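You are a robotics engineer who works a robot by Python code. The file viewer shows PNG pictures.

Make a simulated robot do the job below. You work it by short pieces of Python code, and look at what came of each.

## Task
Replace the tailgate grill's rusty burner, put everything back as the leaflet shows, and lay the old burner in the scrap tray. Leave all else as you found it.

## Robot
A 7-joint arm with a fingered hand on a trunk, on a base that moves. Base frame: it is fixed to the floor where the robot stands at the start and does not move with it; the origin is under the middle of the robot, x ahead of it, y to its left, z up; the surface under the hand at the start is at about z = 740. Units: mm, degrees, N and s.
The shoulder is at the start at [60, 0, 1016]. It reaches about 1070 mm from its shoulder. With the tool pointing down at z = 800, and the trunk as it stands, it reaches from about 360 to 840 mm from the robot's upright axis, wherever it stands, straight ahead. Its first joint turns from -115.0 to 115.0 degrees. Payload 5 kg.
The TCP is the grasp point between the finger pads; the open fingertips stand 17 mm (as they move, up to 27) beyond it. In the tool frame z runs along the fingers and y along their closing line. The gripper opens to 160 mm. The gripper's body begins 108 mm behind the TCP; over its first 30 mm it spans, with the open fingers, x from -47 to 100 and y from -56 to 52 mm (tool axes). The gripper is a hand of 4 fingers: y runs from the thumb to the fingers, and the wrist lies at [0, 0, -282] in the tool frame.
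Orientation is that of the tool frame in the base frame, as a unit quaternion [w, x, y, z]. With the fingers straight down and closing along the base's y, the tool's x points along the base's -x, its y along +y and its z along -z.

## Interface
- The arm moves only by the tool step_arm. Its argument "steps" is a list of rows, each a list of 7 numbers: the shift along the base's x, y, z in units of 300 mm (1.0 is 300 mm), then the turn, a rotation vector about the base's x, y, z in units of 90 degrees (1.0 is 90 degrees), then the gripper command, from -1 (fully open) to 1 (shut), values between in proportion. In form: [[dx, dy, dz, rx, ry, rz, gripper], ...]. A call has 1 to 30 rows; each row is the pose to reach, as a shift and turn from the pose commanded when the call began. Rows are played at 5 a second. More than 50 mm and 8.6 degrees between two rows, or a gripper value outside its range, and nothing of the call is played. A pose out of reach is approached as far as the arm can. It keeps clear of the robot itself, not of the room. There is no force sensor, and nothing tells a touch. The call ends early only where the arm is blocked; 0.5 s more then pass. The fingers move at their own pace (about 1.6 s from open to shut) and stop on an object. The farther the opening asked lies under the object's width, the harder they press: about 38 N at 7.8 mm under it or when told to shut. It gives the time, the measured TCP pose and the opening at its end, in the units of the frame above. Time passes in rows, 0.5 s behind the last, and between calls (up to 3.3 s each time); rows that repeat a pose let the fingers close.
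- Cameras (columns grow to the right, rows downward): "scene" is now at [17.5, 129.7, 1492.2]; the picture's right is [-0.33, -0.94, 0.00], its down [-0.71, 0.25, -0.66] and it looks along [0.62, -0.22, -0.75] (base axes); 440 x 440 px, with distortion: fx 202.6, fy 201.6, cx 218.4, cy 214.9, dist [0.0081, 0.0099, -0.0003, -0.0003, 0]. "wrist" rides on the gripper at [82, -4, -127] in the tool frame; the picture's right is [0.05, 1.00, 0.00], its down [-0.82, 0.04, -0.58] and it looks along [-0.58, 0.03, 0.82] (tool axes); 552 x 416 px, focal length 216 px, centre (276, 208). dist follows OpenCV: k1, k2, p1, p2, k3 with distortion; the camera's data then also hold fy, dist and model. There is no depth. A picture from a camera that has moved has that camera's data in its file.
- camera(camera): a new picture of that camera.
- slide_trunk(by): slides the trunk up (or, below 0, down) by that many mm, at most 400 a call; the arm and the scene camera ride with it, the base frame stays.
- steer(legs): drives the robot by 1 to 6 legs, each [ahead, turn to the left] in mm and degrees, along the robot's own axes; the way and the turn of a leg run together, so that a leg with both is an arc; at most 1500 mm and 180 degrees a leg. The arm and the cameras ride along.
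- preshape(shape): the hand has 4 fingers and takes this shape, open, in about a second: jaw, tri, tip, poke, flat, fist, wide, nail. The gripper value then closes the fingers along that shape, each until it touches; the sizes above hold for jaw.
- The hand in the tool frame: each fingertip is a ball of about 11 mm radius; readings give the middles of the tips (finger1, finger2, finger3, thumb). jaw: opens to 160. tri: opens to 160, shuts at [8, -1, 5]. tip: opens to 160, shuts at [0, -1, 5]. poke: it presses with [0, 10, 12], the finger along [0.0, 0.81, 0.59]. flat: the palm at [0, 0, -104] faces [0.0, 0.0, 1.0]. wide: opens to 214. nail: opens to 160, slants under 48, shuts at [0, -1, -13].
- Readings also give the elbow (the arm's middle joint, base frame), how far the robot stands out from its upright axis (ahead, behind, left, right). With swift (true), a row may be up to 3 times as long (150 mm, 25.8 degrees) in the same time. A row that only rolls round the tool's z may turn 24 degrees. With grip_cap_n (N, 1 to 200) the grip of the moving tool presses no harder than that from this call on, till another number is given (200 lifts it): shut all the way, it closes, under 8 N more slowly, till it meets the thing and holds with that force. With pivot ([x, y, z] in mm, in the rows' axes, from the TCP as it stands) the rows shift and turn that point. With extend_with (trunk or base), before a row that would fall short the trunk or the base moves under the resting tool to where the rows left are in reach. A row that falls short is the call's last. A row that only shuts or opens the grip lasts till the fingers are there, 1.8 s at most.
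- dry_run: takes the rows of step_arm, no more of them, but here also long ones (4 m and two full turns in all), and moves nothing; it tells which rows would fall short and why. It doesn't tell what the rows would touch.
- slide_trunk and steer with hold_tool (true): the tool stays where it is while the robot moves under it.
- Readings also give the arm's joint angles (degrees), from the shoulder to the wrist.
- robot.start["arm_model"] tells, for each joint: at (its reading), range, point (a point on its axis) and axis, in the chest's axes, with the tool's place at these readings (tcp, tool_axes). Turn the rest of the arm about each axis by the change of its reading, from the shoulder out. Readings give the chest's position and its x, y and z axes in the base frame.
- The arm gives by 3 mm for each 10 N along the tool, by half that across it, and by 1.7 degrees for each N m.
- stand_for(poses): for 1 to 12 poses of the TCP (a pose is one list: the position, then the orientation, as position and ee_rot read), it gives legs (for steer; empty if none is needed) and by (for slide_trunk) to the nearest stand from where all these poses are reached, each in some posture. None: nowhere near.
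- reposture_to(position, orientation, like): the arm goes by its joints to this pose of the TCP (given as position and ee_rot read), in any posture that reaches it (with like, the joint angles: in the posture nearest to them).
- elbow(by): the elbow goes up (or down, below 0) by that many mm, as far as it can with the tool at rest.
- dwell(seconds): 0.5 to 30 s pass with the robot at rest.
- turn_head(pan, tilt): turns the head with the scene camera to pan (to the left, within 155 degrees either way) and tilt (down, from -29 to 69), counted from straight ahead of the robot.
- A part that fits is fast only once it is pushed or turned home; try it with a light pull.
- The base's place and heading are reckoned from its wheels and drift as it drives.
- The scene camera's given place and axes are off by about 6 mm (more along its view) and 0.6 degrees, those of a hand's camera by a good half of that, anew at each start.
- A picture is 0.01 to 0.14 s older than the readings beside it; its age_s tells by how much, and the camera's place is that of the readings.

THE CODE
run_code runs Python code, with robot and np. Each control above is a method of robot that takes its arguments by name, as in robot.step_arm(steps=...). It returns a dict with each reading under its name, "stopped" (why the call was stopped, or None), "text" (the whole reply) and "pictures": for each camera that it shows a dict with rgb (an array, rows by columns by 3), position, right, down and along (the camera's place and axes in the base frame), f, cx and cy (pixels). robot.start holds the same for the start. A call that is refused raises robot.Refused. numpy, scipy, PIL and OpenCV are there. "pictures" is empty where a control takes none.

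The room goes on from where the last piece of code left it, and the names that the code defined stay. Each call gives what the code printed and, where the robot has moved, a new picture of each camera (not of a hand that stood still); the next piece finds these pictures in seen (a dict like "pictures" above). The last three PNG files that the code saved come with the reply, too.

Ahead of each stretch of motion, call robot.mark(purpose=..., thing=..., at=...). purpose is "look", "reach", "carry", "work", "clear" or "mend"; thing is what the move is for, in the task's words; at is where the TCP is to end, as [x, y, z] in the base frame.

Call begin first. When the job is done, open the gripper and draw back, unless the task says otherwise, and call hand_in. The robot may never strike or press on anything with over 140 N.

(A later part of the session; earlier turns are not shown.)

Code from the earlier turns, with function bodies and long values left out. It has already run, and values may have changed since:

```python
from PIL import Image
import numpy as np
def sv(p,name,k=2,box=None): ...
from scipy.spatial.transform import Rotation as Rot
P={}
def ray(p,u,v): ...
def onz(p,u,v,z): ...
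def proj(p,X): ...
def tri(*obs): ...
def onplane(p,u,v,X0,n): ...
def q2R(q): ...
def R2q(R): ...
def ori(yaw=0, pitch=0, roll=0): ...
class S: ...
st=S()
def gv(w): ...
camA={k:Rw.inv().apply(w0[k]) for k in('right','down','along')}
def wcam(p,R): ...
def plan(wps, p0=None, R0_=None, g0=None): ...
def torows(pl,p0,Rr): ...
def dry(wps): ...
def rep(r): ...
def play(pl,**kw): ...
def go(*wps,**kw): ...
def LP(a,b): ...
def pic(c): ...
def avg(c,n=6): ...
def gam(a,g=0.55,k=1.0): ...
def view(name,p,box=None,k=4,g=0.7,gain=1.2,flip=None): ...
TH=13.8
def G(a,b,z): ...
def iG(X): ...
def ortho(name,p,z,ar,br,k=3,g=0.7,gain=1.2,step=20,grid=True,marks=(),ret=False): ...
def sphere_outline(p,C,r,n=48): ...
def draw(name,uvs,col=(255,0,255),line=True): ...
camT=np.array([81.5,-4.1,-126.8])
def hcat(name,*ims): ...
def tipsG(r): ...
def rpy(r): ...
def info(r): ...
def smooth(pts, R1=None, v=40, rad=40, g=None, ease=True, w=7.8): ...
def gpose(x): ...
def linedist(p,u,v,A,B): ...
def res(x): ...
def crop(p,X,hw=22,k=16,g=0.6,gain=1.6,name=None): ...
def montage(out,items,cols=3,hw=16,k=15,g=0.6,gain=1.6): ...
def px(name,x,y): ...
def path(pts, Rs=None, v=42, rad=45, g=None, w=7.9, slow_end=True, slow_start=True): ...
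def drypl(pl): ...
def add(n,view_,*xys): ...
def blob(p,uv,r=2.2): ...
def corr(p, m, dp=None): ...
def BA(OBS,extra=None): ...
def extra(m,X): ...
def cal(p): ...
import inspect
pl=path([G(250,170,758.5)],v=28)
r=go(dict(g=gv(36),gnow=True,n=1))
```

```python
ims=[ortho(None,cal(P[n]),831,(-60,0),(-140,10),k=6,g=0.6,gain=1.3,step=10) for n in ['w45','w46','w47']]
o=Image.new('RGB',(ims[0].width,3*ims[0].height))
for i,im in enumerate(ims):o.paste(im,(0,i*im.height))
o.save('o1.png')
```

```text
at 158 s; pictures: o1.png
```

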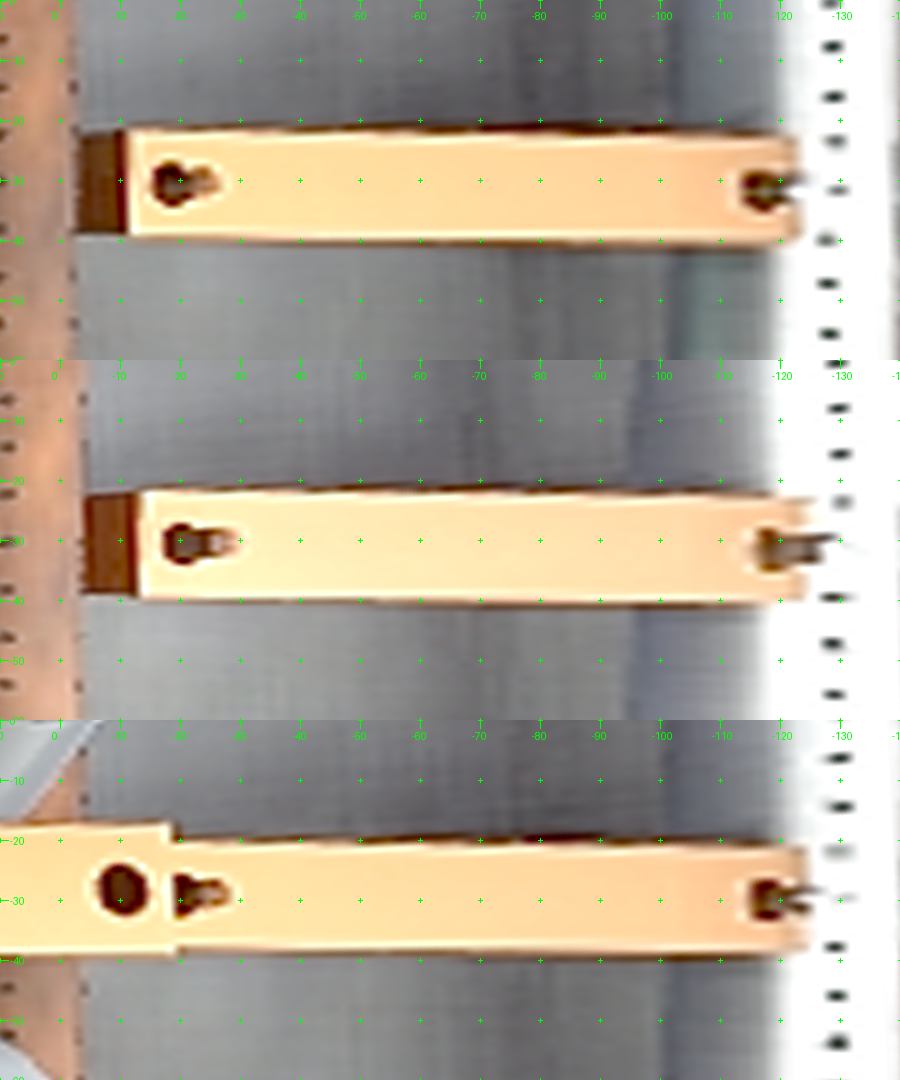

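```python
robot.mark(purpose='reach',thing='right crossover tube',at=G(-31,-68.5,834).tolist())
pl=path([G(250,170,945),G(-31,-68.5,945),G(-31,-68.5,834)],v=44,rad=50);print(drypl(pl),len(pl))
r=play(pl);info(r)
P['w51']=avg('wrist',3)
r=go(dict(g=1,gnow=True,n=1),grip_cap_n=20);info(r)
P['w52']=avg('wrist',3)
if 10<r['gripper_width']<20:
    robot.mark(purpose='carry',thing='right crossover tube',at=G(250,40,757.5).tolist())
    r=play(path([G(-31,-68.5,862)],v=10));info(r)
    P['w53']=avg('wrist',3)
    view('v1',P['w52'],box=(100,100,452,400),k=3,g=0.7);view('v2',P['w53'],box=(100,100,452,400),k=3,g=0.7)
```

```text
every row is in reach 18
t 161.8 pos [ 567.9 -173.9  833.6] err [-1.3  1.  -0.4] rot err [-0.   0.2  0. ] w 36.8 stopped None q [33.1, 28.5, 18.0, 103.1, -26.9, 58.7, -39.6]
tcp [-32.1 -67.2 833.6] rot [ -0.1   0.1 -90. ] w 36.8 tips [[-3.0, -37.7, 826.6], [-3.2, -67.3, 827.0], [-4.5, -97.2, 827.0], [-62.9, -67.0, 829.8]]
t 163.6 pos [ 567.9 -173.9  833.9] err [-1.3  1.  -0.1] rot err [-0.   0.2  0. ] w 15.1 stopped None q [33.2, 28.5, 18.0, 103.1, -26.8, 58.6, -39.6]
tcp [-32.1 -67.2 833.9] rot [ -0.1   0.1 -90. ] w 15.1 tips [[-16.5, -37.3, 826.8], [-16.3, -67.2, 828.1], [-16.5, -97.0, 827.7], [-52.2, -67.7, 830.9]]
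t 165.1 pos [ 569.4 -175.3  862.2] err [ 0.2 -0.4  0.2] rot err [-0.1  0.1  0. ] w 15.0 stopped None q [33.5, 26.3, 18.2, 101.7, -27.0, 62.7, -41.9]
tcp [-30.9 -68.9 862.2] rot [ -0.1   0.  -90. ] w 15.0 tips [[-15.3, -39.0, 855.0], [-15.1, -68.9, 856.4], [-15.8, -99.8, 855.9], [-51.0, -69.4, 859.1]]
at 165 s; pictures: scene, wrist, v1.png, v2.png
```

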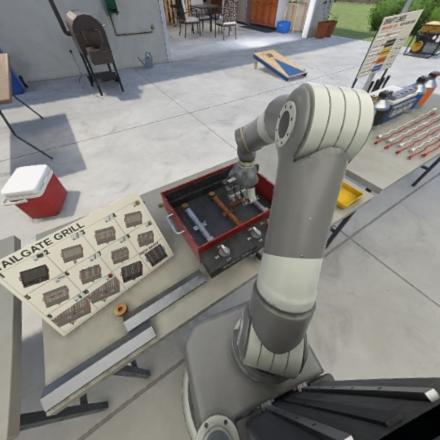

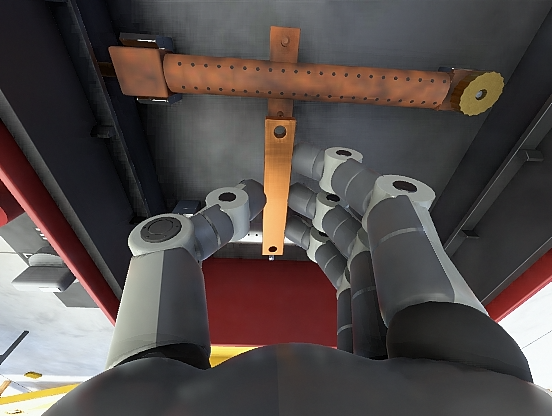

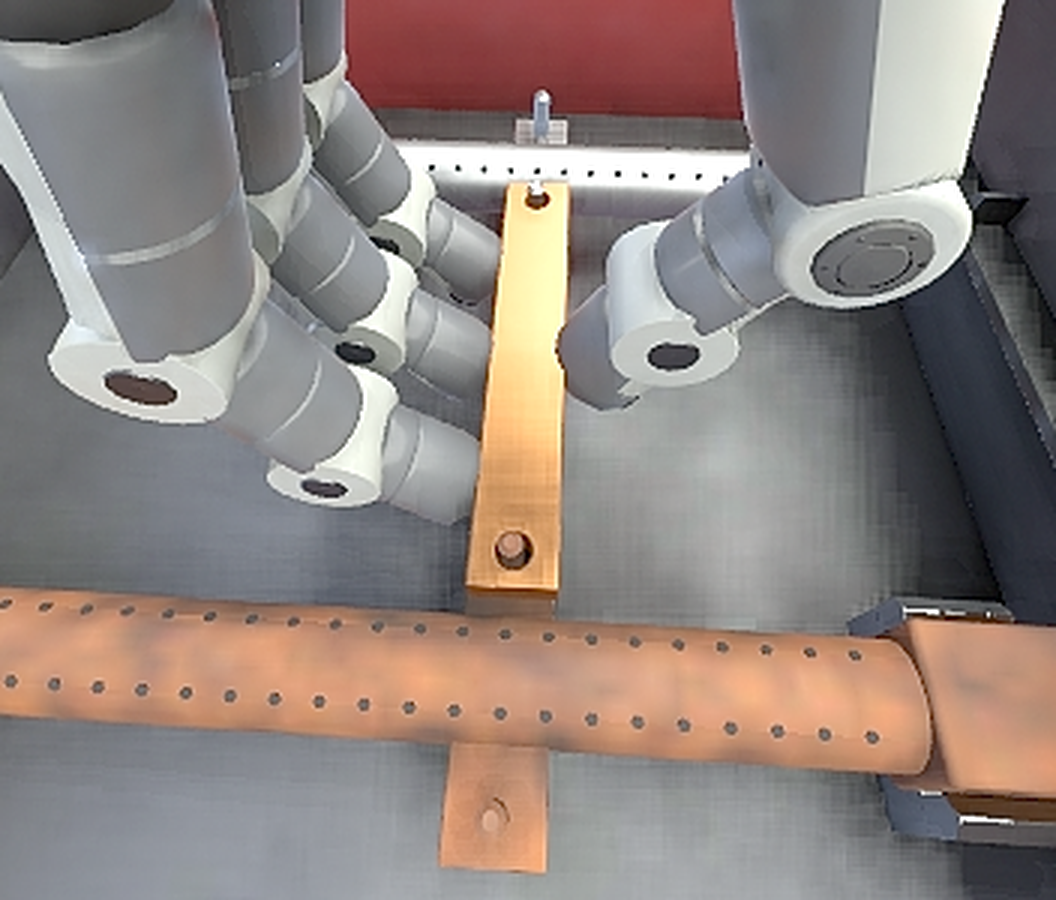

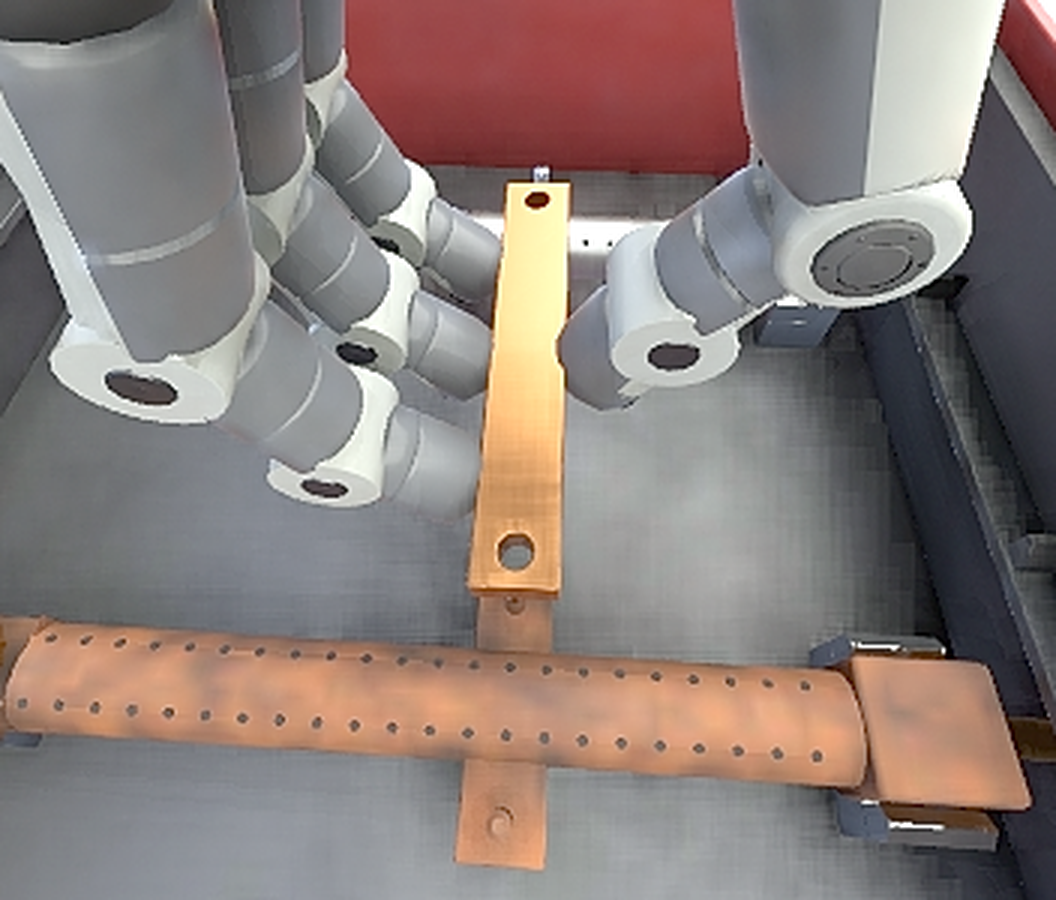

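```python
pl=path([G(-15,-62,945),G(248,40,945),G(248,40,757.5)],v=42,rad=50);d=drypl(pl);print(d,len(pl))
if d.startswith('every'):
    r=play(pl);info(r)
    P['w54']=avg('wrist',3)
    robot.mark(purpose='clear',thing='right crossover tube',at=G(248,40,800).tolist())
    r=go(dict(g=gv(42),gnow=True,n=1));info(r)
    P['w55']=avg('wrist',3)
    view('v2',P['w55'],box=(100,100,452,400),k=3,g=0.8,gain=1.1)
```

```text
every row is in reach 16
t 168.6 pos [813.8  -2.1 758.4] err [-0.5  0.9  0.9] rot err [0.1 0.1 0. ] w 14.1 stopped None q [6.7, 67.7, 18.2, 42.6, -42.4, 85.2, -32.3]
tcp [247.7  41.  758.4] rot [  0.    0.1 -90. ] w 14.1 tips [[262.8, 71.3, 751.6], [262.5, 40.8, 752.5], [262.8, 10.1, 752.0], [227.6, 40.5, 755.3]]
t 170.1 pos [814.4  -2.8 758.5] err [0.1 0.2 1. ] rot err [-0.1 -0.1  0. ] w 48.8 stopped None q [6.7, 67.6, 18.2, 42.8, -42.4, 84.9, -32.2]
tcp [248.1  40.2 758.5] rot [ -0.   -0.1 -90. ] w 48.8 tips [[285.7, 70.3, 752.5], [284.4, 40.1, 752.9], [279.6, 10.2, 753.1], [212.7, 40.0, 754.2]]
at 170 s; pictures: scene, wrist, v2.png
```

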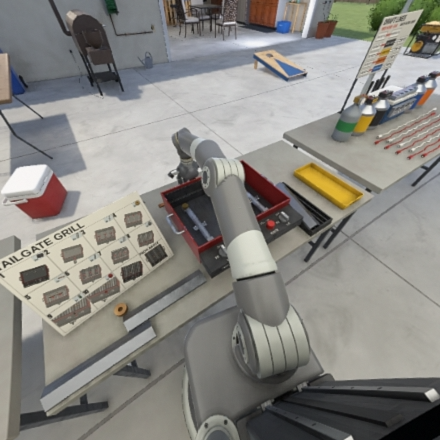

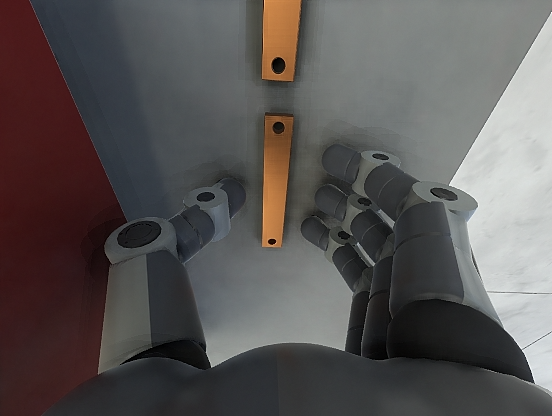

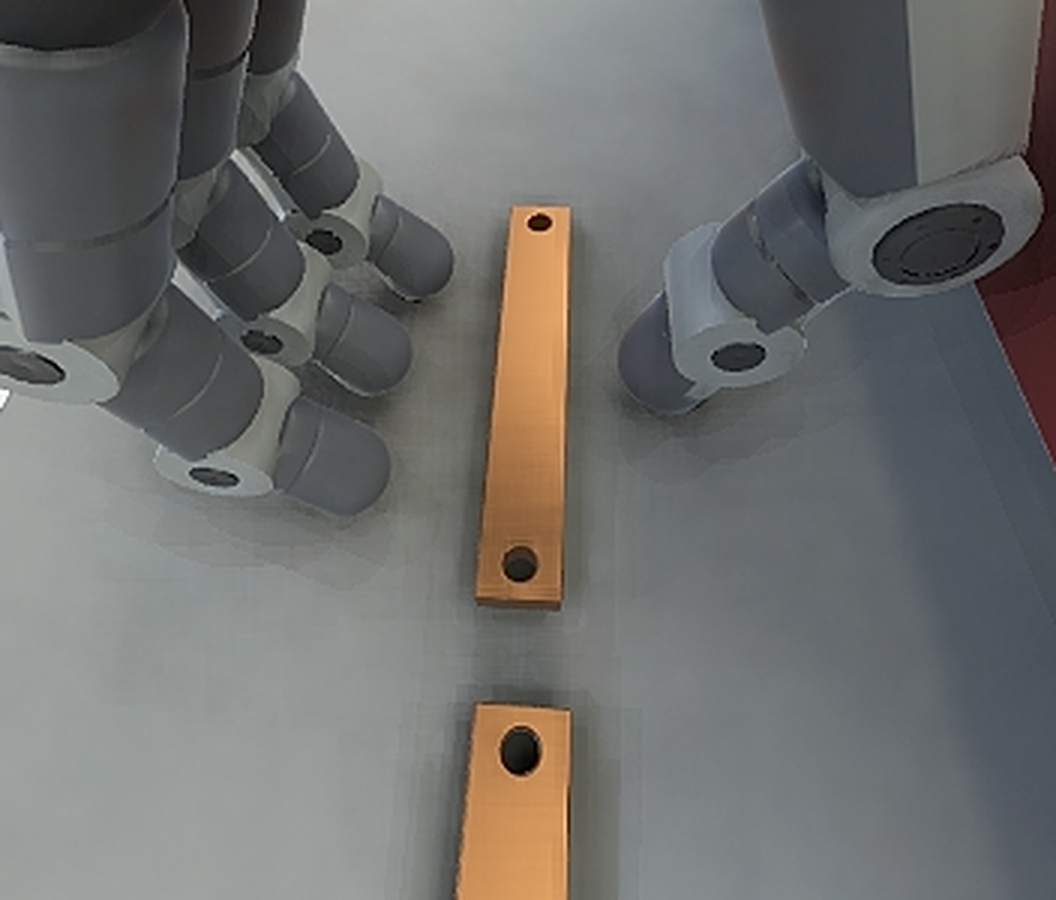

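```python
view('v1',P['w45'],k=2)
r45=None
print([k for k in P['w45'].keys()])
def toolray(name,x,y):
    p,u,v=px(name,x,y);c=cal(p);o,d=ray(c,u,v)
    pp,RR=gpose(p)
    return RR.inv().apply(o-pp),RR.inv().apply(d)
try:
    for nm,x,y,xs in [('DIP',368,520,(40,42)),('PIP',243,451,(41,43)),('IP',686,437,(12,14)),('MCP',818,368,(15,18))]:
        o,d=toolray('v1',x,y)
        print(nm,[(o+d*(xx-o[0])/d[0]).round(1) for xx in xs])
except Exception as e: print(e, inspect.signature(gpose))
view('v1',P['w53'],box=(0,250,200,416),k=5,g=0.5,gain=1.6)
view('v2',P['w45'],box=(0,150,200,416),k=4,g=0.5,gain=1.6)
view('v3',P['w51'],box=(0,150,200,416),k=4,g=0.5,gain=1.6)
```

```text
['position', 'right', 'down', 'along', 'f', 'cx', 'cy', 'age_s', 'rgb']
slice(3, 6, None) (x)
at 170 s; pictures: v1.png, v2.png, v3.png
```

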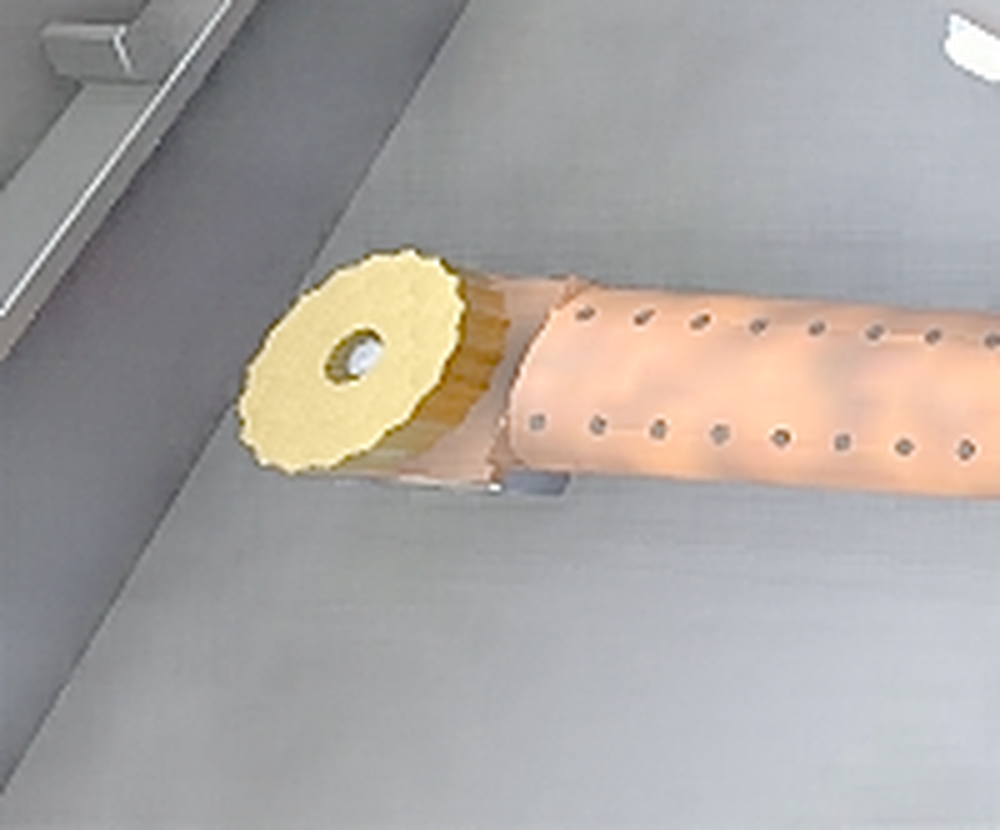

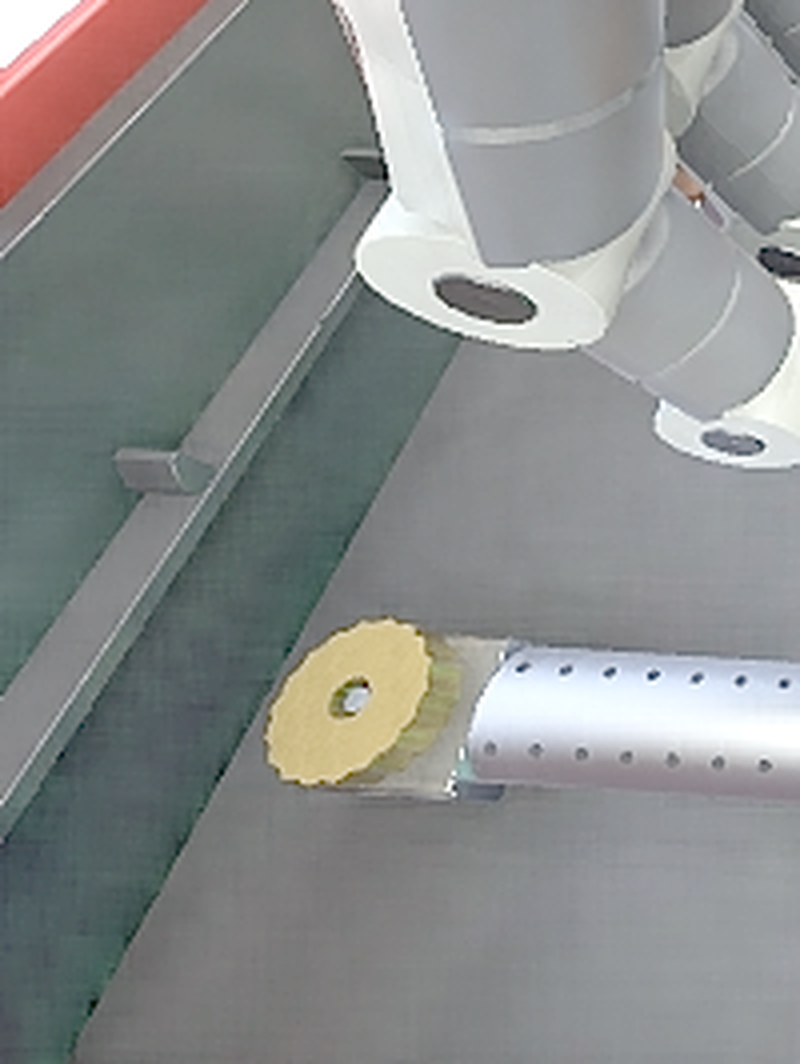

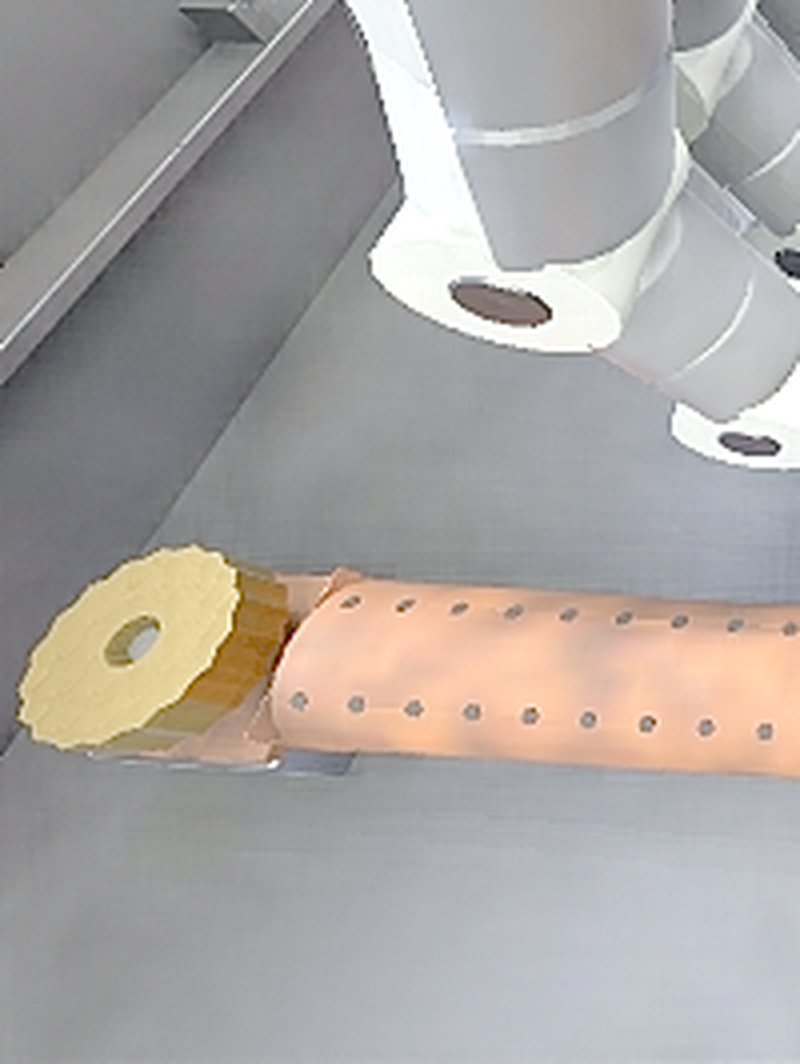

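```python
def tpose(p):
    A=np.array([camA[k] for k in ['right','down','along']]);B=np.array([p[k] for k in ['right','down','along']])
    R,_=Rot.align_vectors(B,A);return np.array(p['position'])-R.apply(camT),R
view('vv',P['w45'],k=2)
def toolray(name,x,y):
    p,u,v=px(name,x,y);c=cal(p);o,d=ray(c,u,v)
    pp,RR=tpose(p)
    return RR.inv().apply(o-pp),RR.inv().apply(d)
for nm,x,y,xs in [('DIP',368,520,(40,42)),('PIP',243,451,(41,43)),('IP',686,437,(12,14)),('MCP',818,368,(15,18))]:
    o,d=toolray('vv',x,y)
    print(nm,[(o+d*(xx-o[0])/d[0]).round(1) for xx in xs])
def cpx(name,x,y):
    p,u,v=px(name,x,y);return cal(p),u,v
print('nut hole', [iG(x) if i==0 else x for i,x in enumerate(tri(cpx('v1',354,354),cpx('v3',135,640)))])
N=G(105,1.5,824.5)
names=[n for n in P if n[0]=='w' and int(n[1:])>=36]
ok=[]
for n in names:
    uv=proj(cal(P[n]),N)[0];dd=(N-np.array(P[n]['position']))@np.array(P[n]['along'])
    if 15<uv[0]<537 and 15<uv[1]<400 and dd>0: ok.append(n);print(n,uv.round(),iG(P[n]['position']).round())
montage('m1',[(n,N) for n in ok],cols=4,hw=26,k=5,g=0.7,gain=1.2)
```

```text
DIP [array([40. , 50.3, -9.8]), array([ 42. ,  47.9, -15.1])]
PIP [array([ 41. ,  62.9, -48.8]), array([ 43. ,  59.8, -52.3])]
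IP [array([ 12. , -41.8, -16.3]), array([ 14. , -40.8, -19.3])]
MCP [array([ 15. , -62.9, -51.9]), array([ 18. , -60.4, -55.1])]
nut hole [array([108. ,  -0.8, 822.7]), [0.2, 0.2]]
w36 [385. 249.] [ -79. -140. 1012.]
w37 [371. 225.] [ -79. -143. 1053.]
w40 [150. 247.] [ -82.  125. 1012.]
w41 [161. 224.] [ -81.  129. 1054.]
w42 [432. 383.] [-202.  458.  933.]
w43 [435. 385.] [-201.  458.  935.]
w44 [393. 233.] [ -31.  153. 1001.]
w45 [393. 233.] [ -31.  153. 1001.]
w46 [416. 263.] [-34. 152. 960.]
w47 [400. 240.] [-33. 151. 990.]
w48 [150. 299.] [249. 253. 976.]
w49 [105. 393.] [246. 251. 886.]
w50 [104. 393.] [247. 251. 885.]
w51 [519. 102.] [-35.  14. 960.]
w52 [518. 101.] [-35.  14. 960.]
w53 [481.  92.] [-34.  12. 989.]
at 170 s; pictures: vv.png, m1.png
```

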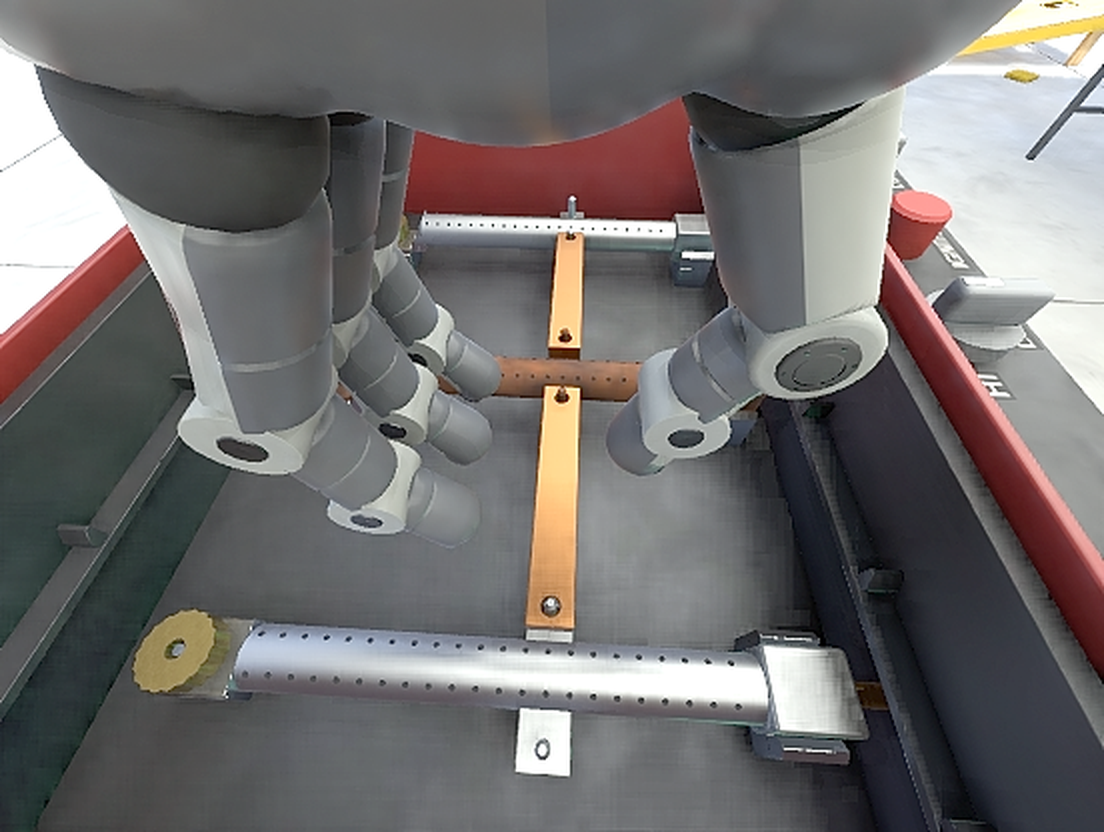

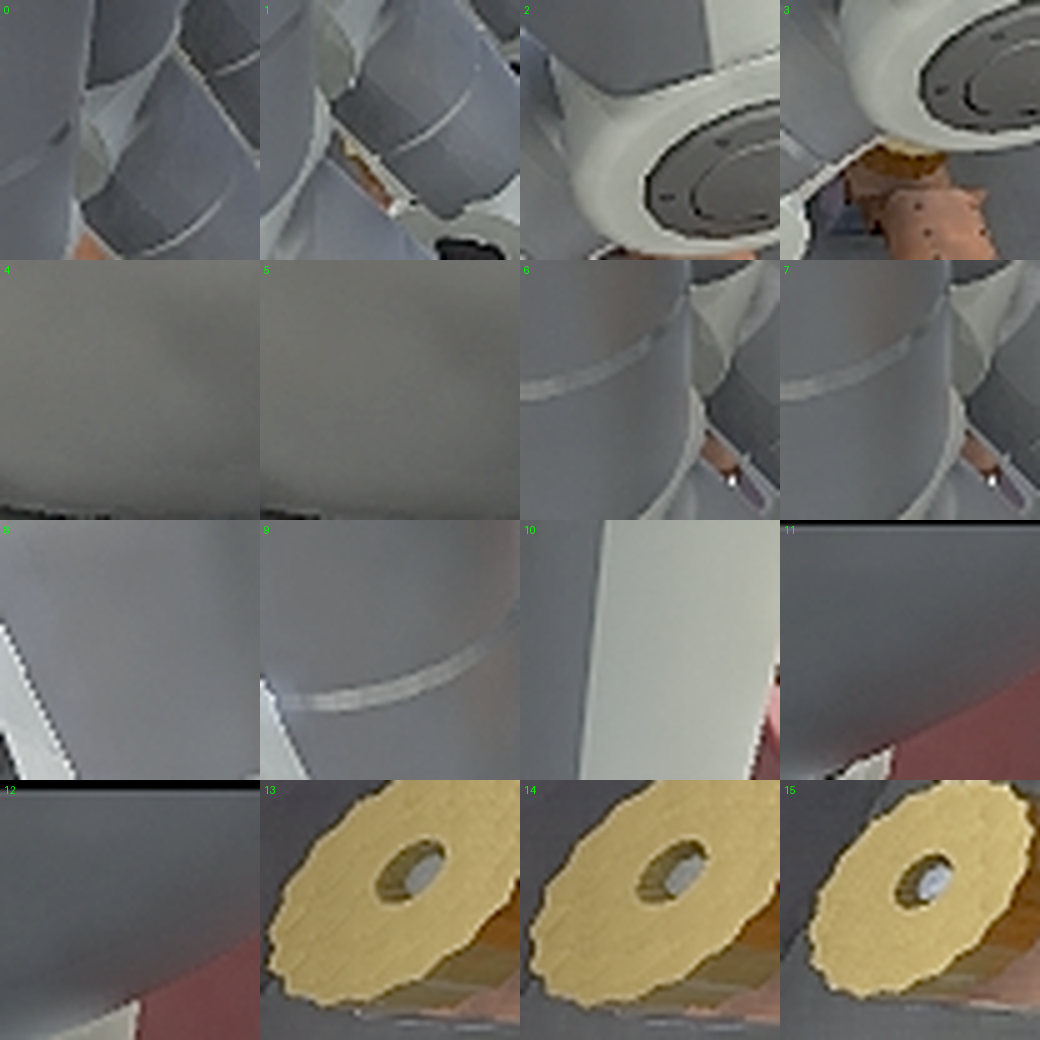

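```python
hcat('o1',*[ortho(None,cal(P[n]),824,(50,150),(-30,30),k=7,g=0.6,gain=1.3,step=10) for n in ['w51','w53']],ortho(None,cal(P['w45']),824,(50,150),(110,170),k=7,g=0.6,gain=1.3,step=10))
hcat('o2',*[ortho(None,cal(P[n]),844.5,(100,180),(-70,20),k=5,g=0.5,gain=1.8,step=10) for n in ['w51','w53']],ortho(None,cal(P['w45']),844.5,(100,180),(70,160),k=5,g=0.5,gain=1.8,step=10))
```

```text
at 170 s; pictures: o1.png, o2.png
```

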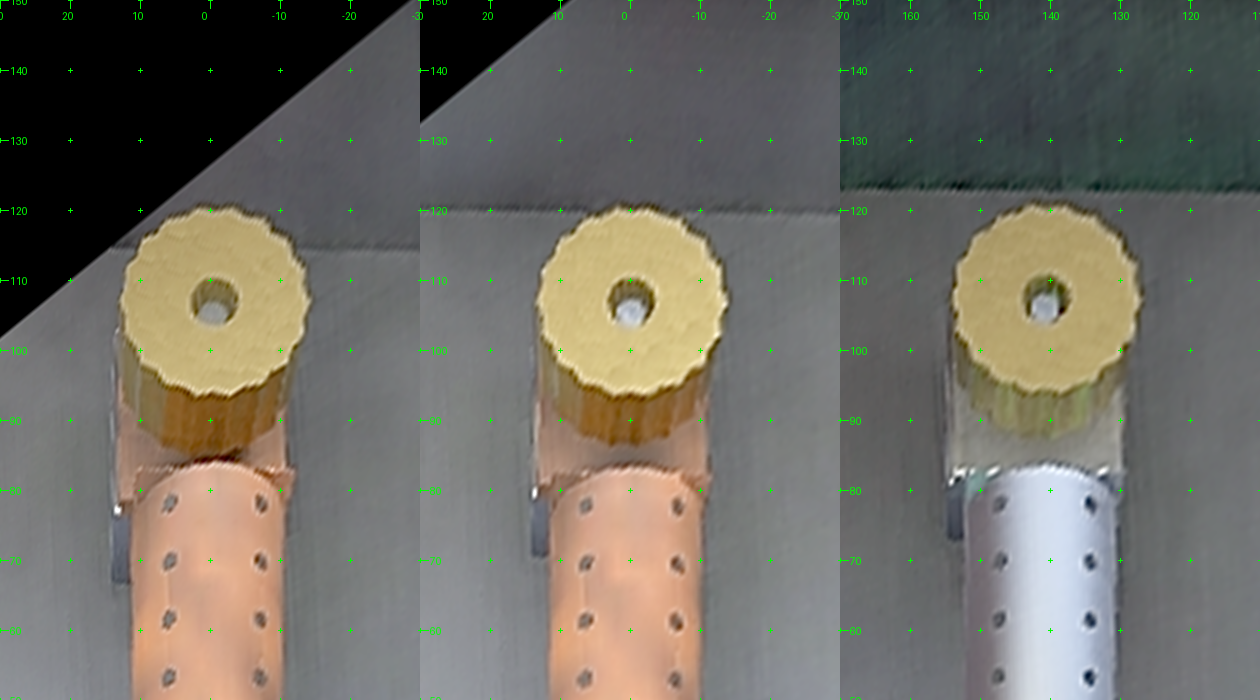

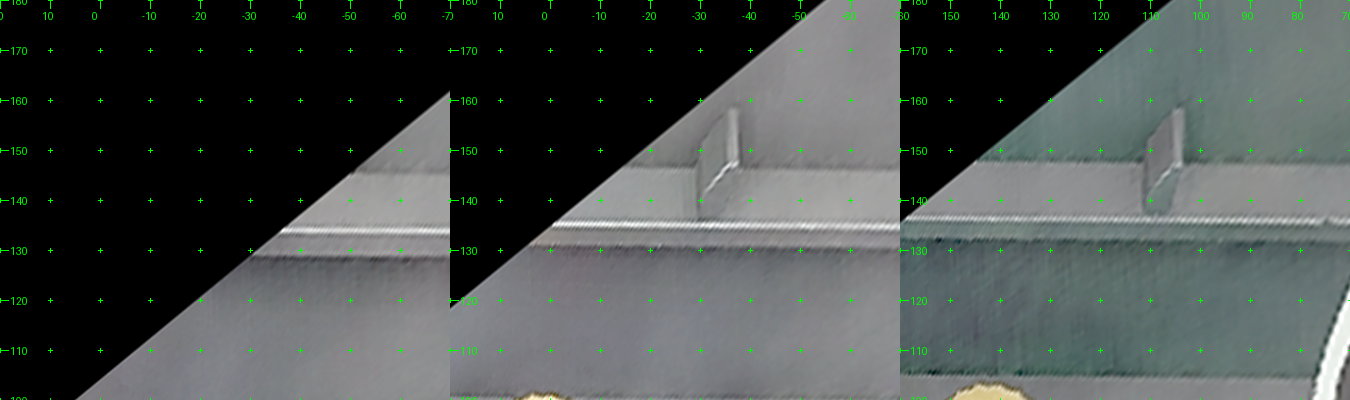

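```python
RN=ori(TH-180,-20)
robot.mark(purpose='reach',thing='thumb nut of the rusty burner',at=G(107,0,828).tolist())
pl=path([G(248,40,900),G(225,30,960),G(95,0,950)],Rs=[None,ori(TH-110,-4),RN],v=44,rad=40);d=drypl(pl);print(d,len(pl))
if d.startswith('every'):
    r=play(pl);info(r)
    r=robot.preshape(shape='tip');print(r['text']);st.g=-1
    P['w56']=avg('wrist',3);P['s10']=avg('scene',3)
    view('v1',P['w56'],k=2,g=0.6,gain=1.3);view('v2',P['s10'],box=(150,90,310,250),k=6)
```

```text
every row is in reach 18
t 174.2 pos [676.6 -79.4 949. ] err [ 1.3 -1.1 -1. ] rot err [ 0.   0.1 -0.1] w 42.0 stopped None q [18.5, 20.0, 9.3, 98.7, -6.4, 50.7, 48.4]
tcp [ 96.1  -1.4 949. ] rot [-31.2  -0.  177.1] w 42.0 tips [[125.8, -33.6, 953.8], [98.0, -32.3, 942.9], [69.6, -32.8, 932.4], [97.2, 31.3, 945.8]]
t: 175.1
position: [676.8, -79.4, 949.0]
ee_rot: [-0.02, 0.978, 0.118, 0.172]
gripper_width: 160.0
shape: tip
fingertips: [[29.9, 119.9, -11.8], [0.8, 90.3, 8.0], [-29.9, 120.4, -10.7], [-0.2, -88.9, 6.2]]
joint angles: [18.5, 20.0, 9.2, 98.6, -6.5, 50.8, 48.4]
elbow: [220.4, -48.1, 1364.9]
trunk travel left (down, up): [-625.0, 365.0]
robot x, y, heading: [0.4, 1.5, 0.4]
stands out: [743.0, 302.0, 345.0, 345.0]
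chest position: [0.7, 0.6, 1016.4]
chest axes: [[1.0, 0.0, -0.0001], [0.0, 1.0, 0.0], [0.0001, 0.0, 1.0]]
head pan, tilt: [-20.0, 49.9]
at 175 s; pictures: scene, wrist, v1.png, v2.png
```

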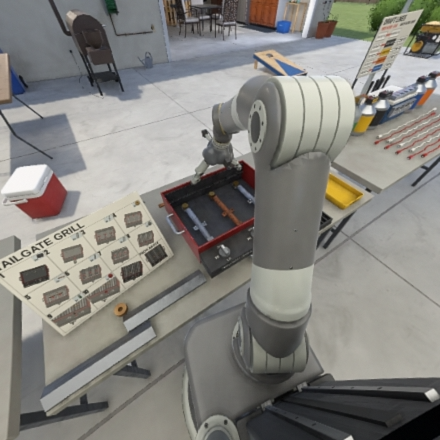

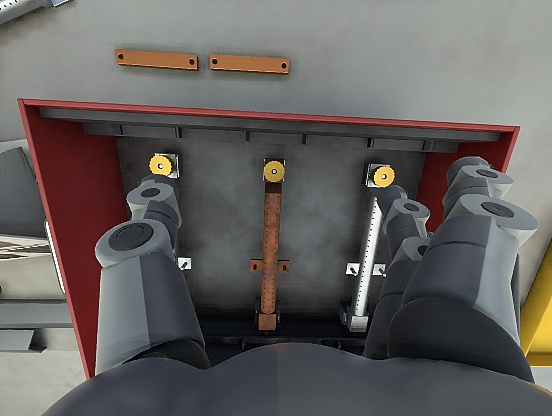

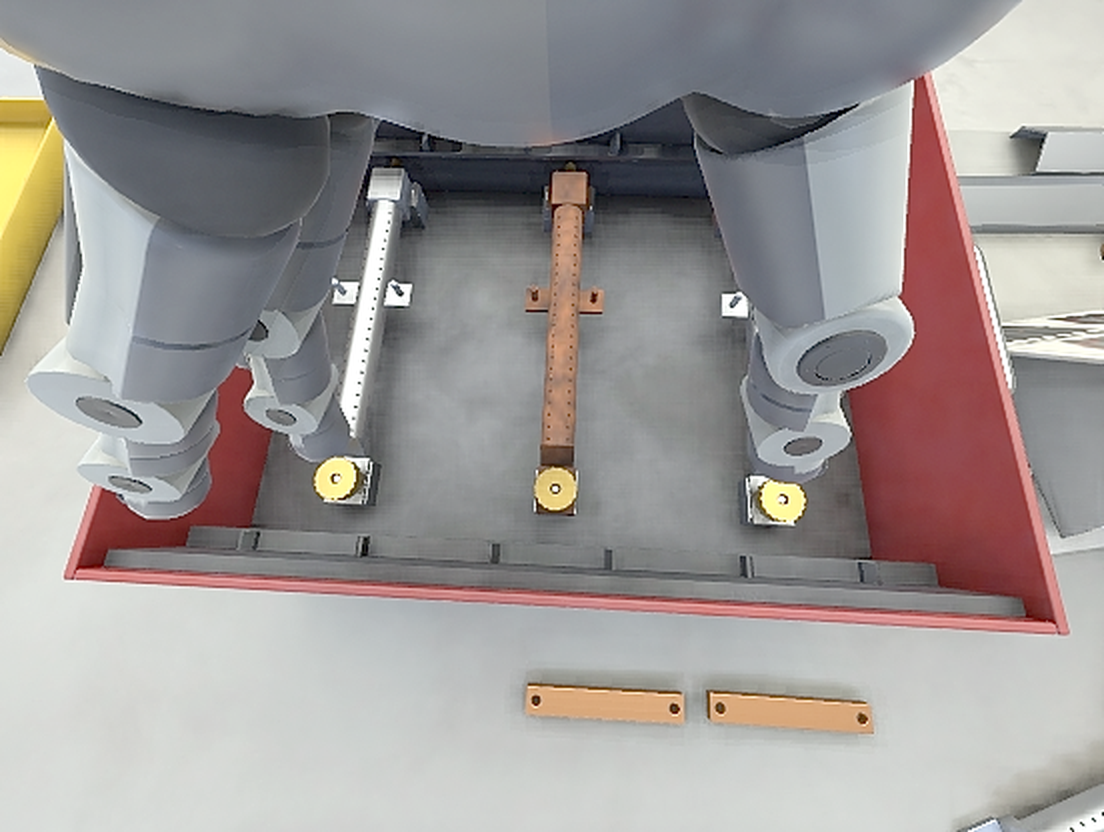

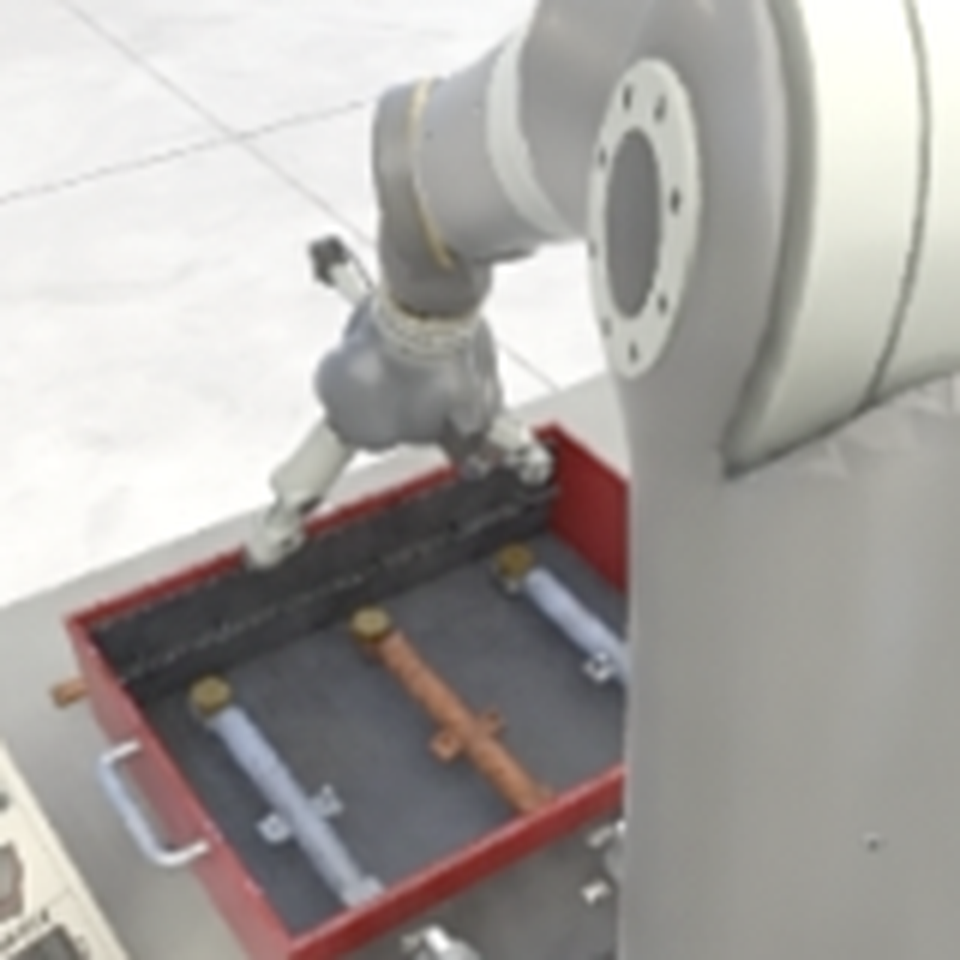

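```python
view('v1',P['w53'],box=(0,250,200,416),k=5,g=0.5,gain=1.6)
view('v3',P['w51'],box=(0,150,200,416),k=4,g=0.5,gain=1.6)
view('v2',P['w45'],box=(0,150,200,416),k=4,g=0.5,gain=1.6)
view('v4',P['w56'],box=(220,200,340,310),k=9,g=0.6,gain=1.3)
ortho('o1',cal(P['w56']),824,(60,180),(-170,170),k=4,g=0.6,gain=1.3,step=10,grid=False)
ortho('o2',cal(P['w56']),842,(60,180),(-170,170),k=4,g=0.6,gain=1.6,step=10,grid=False)
print(iG(cal(P['w56'])['position']))
```

```text
[ 134.     3.3 1098.1]
at 175 s; pictures: v4.png, o1.png, o2.png
```

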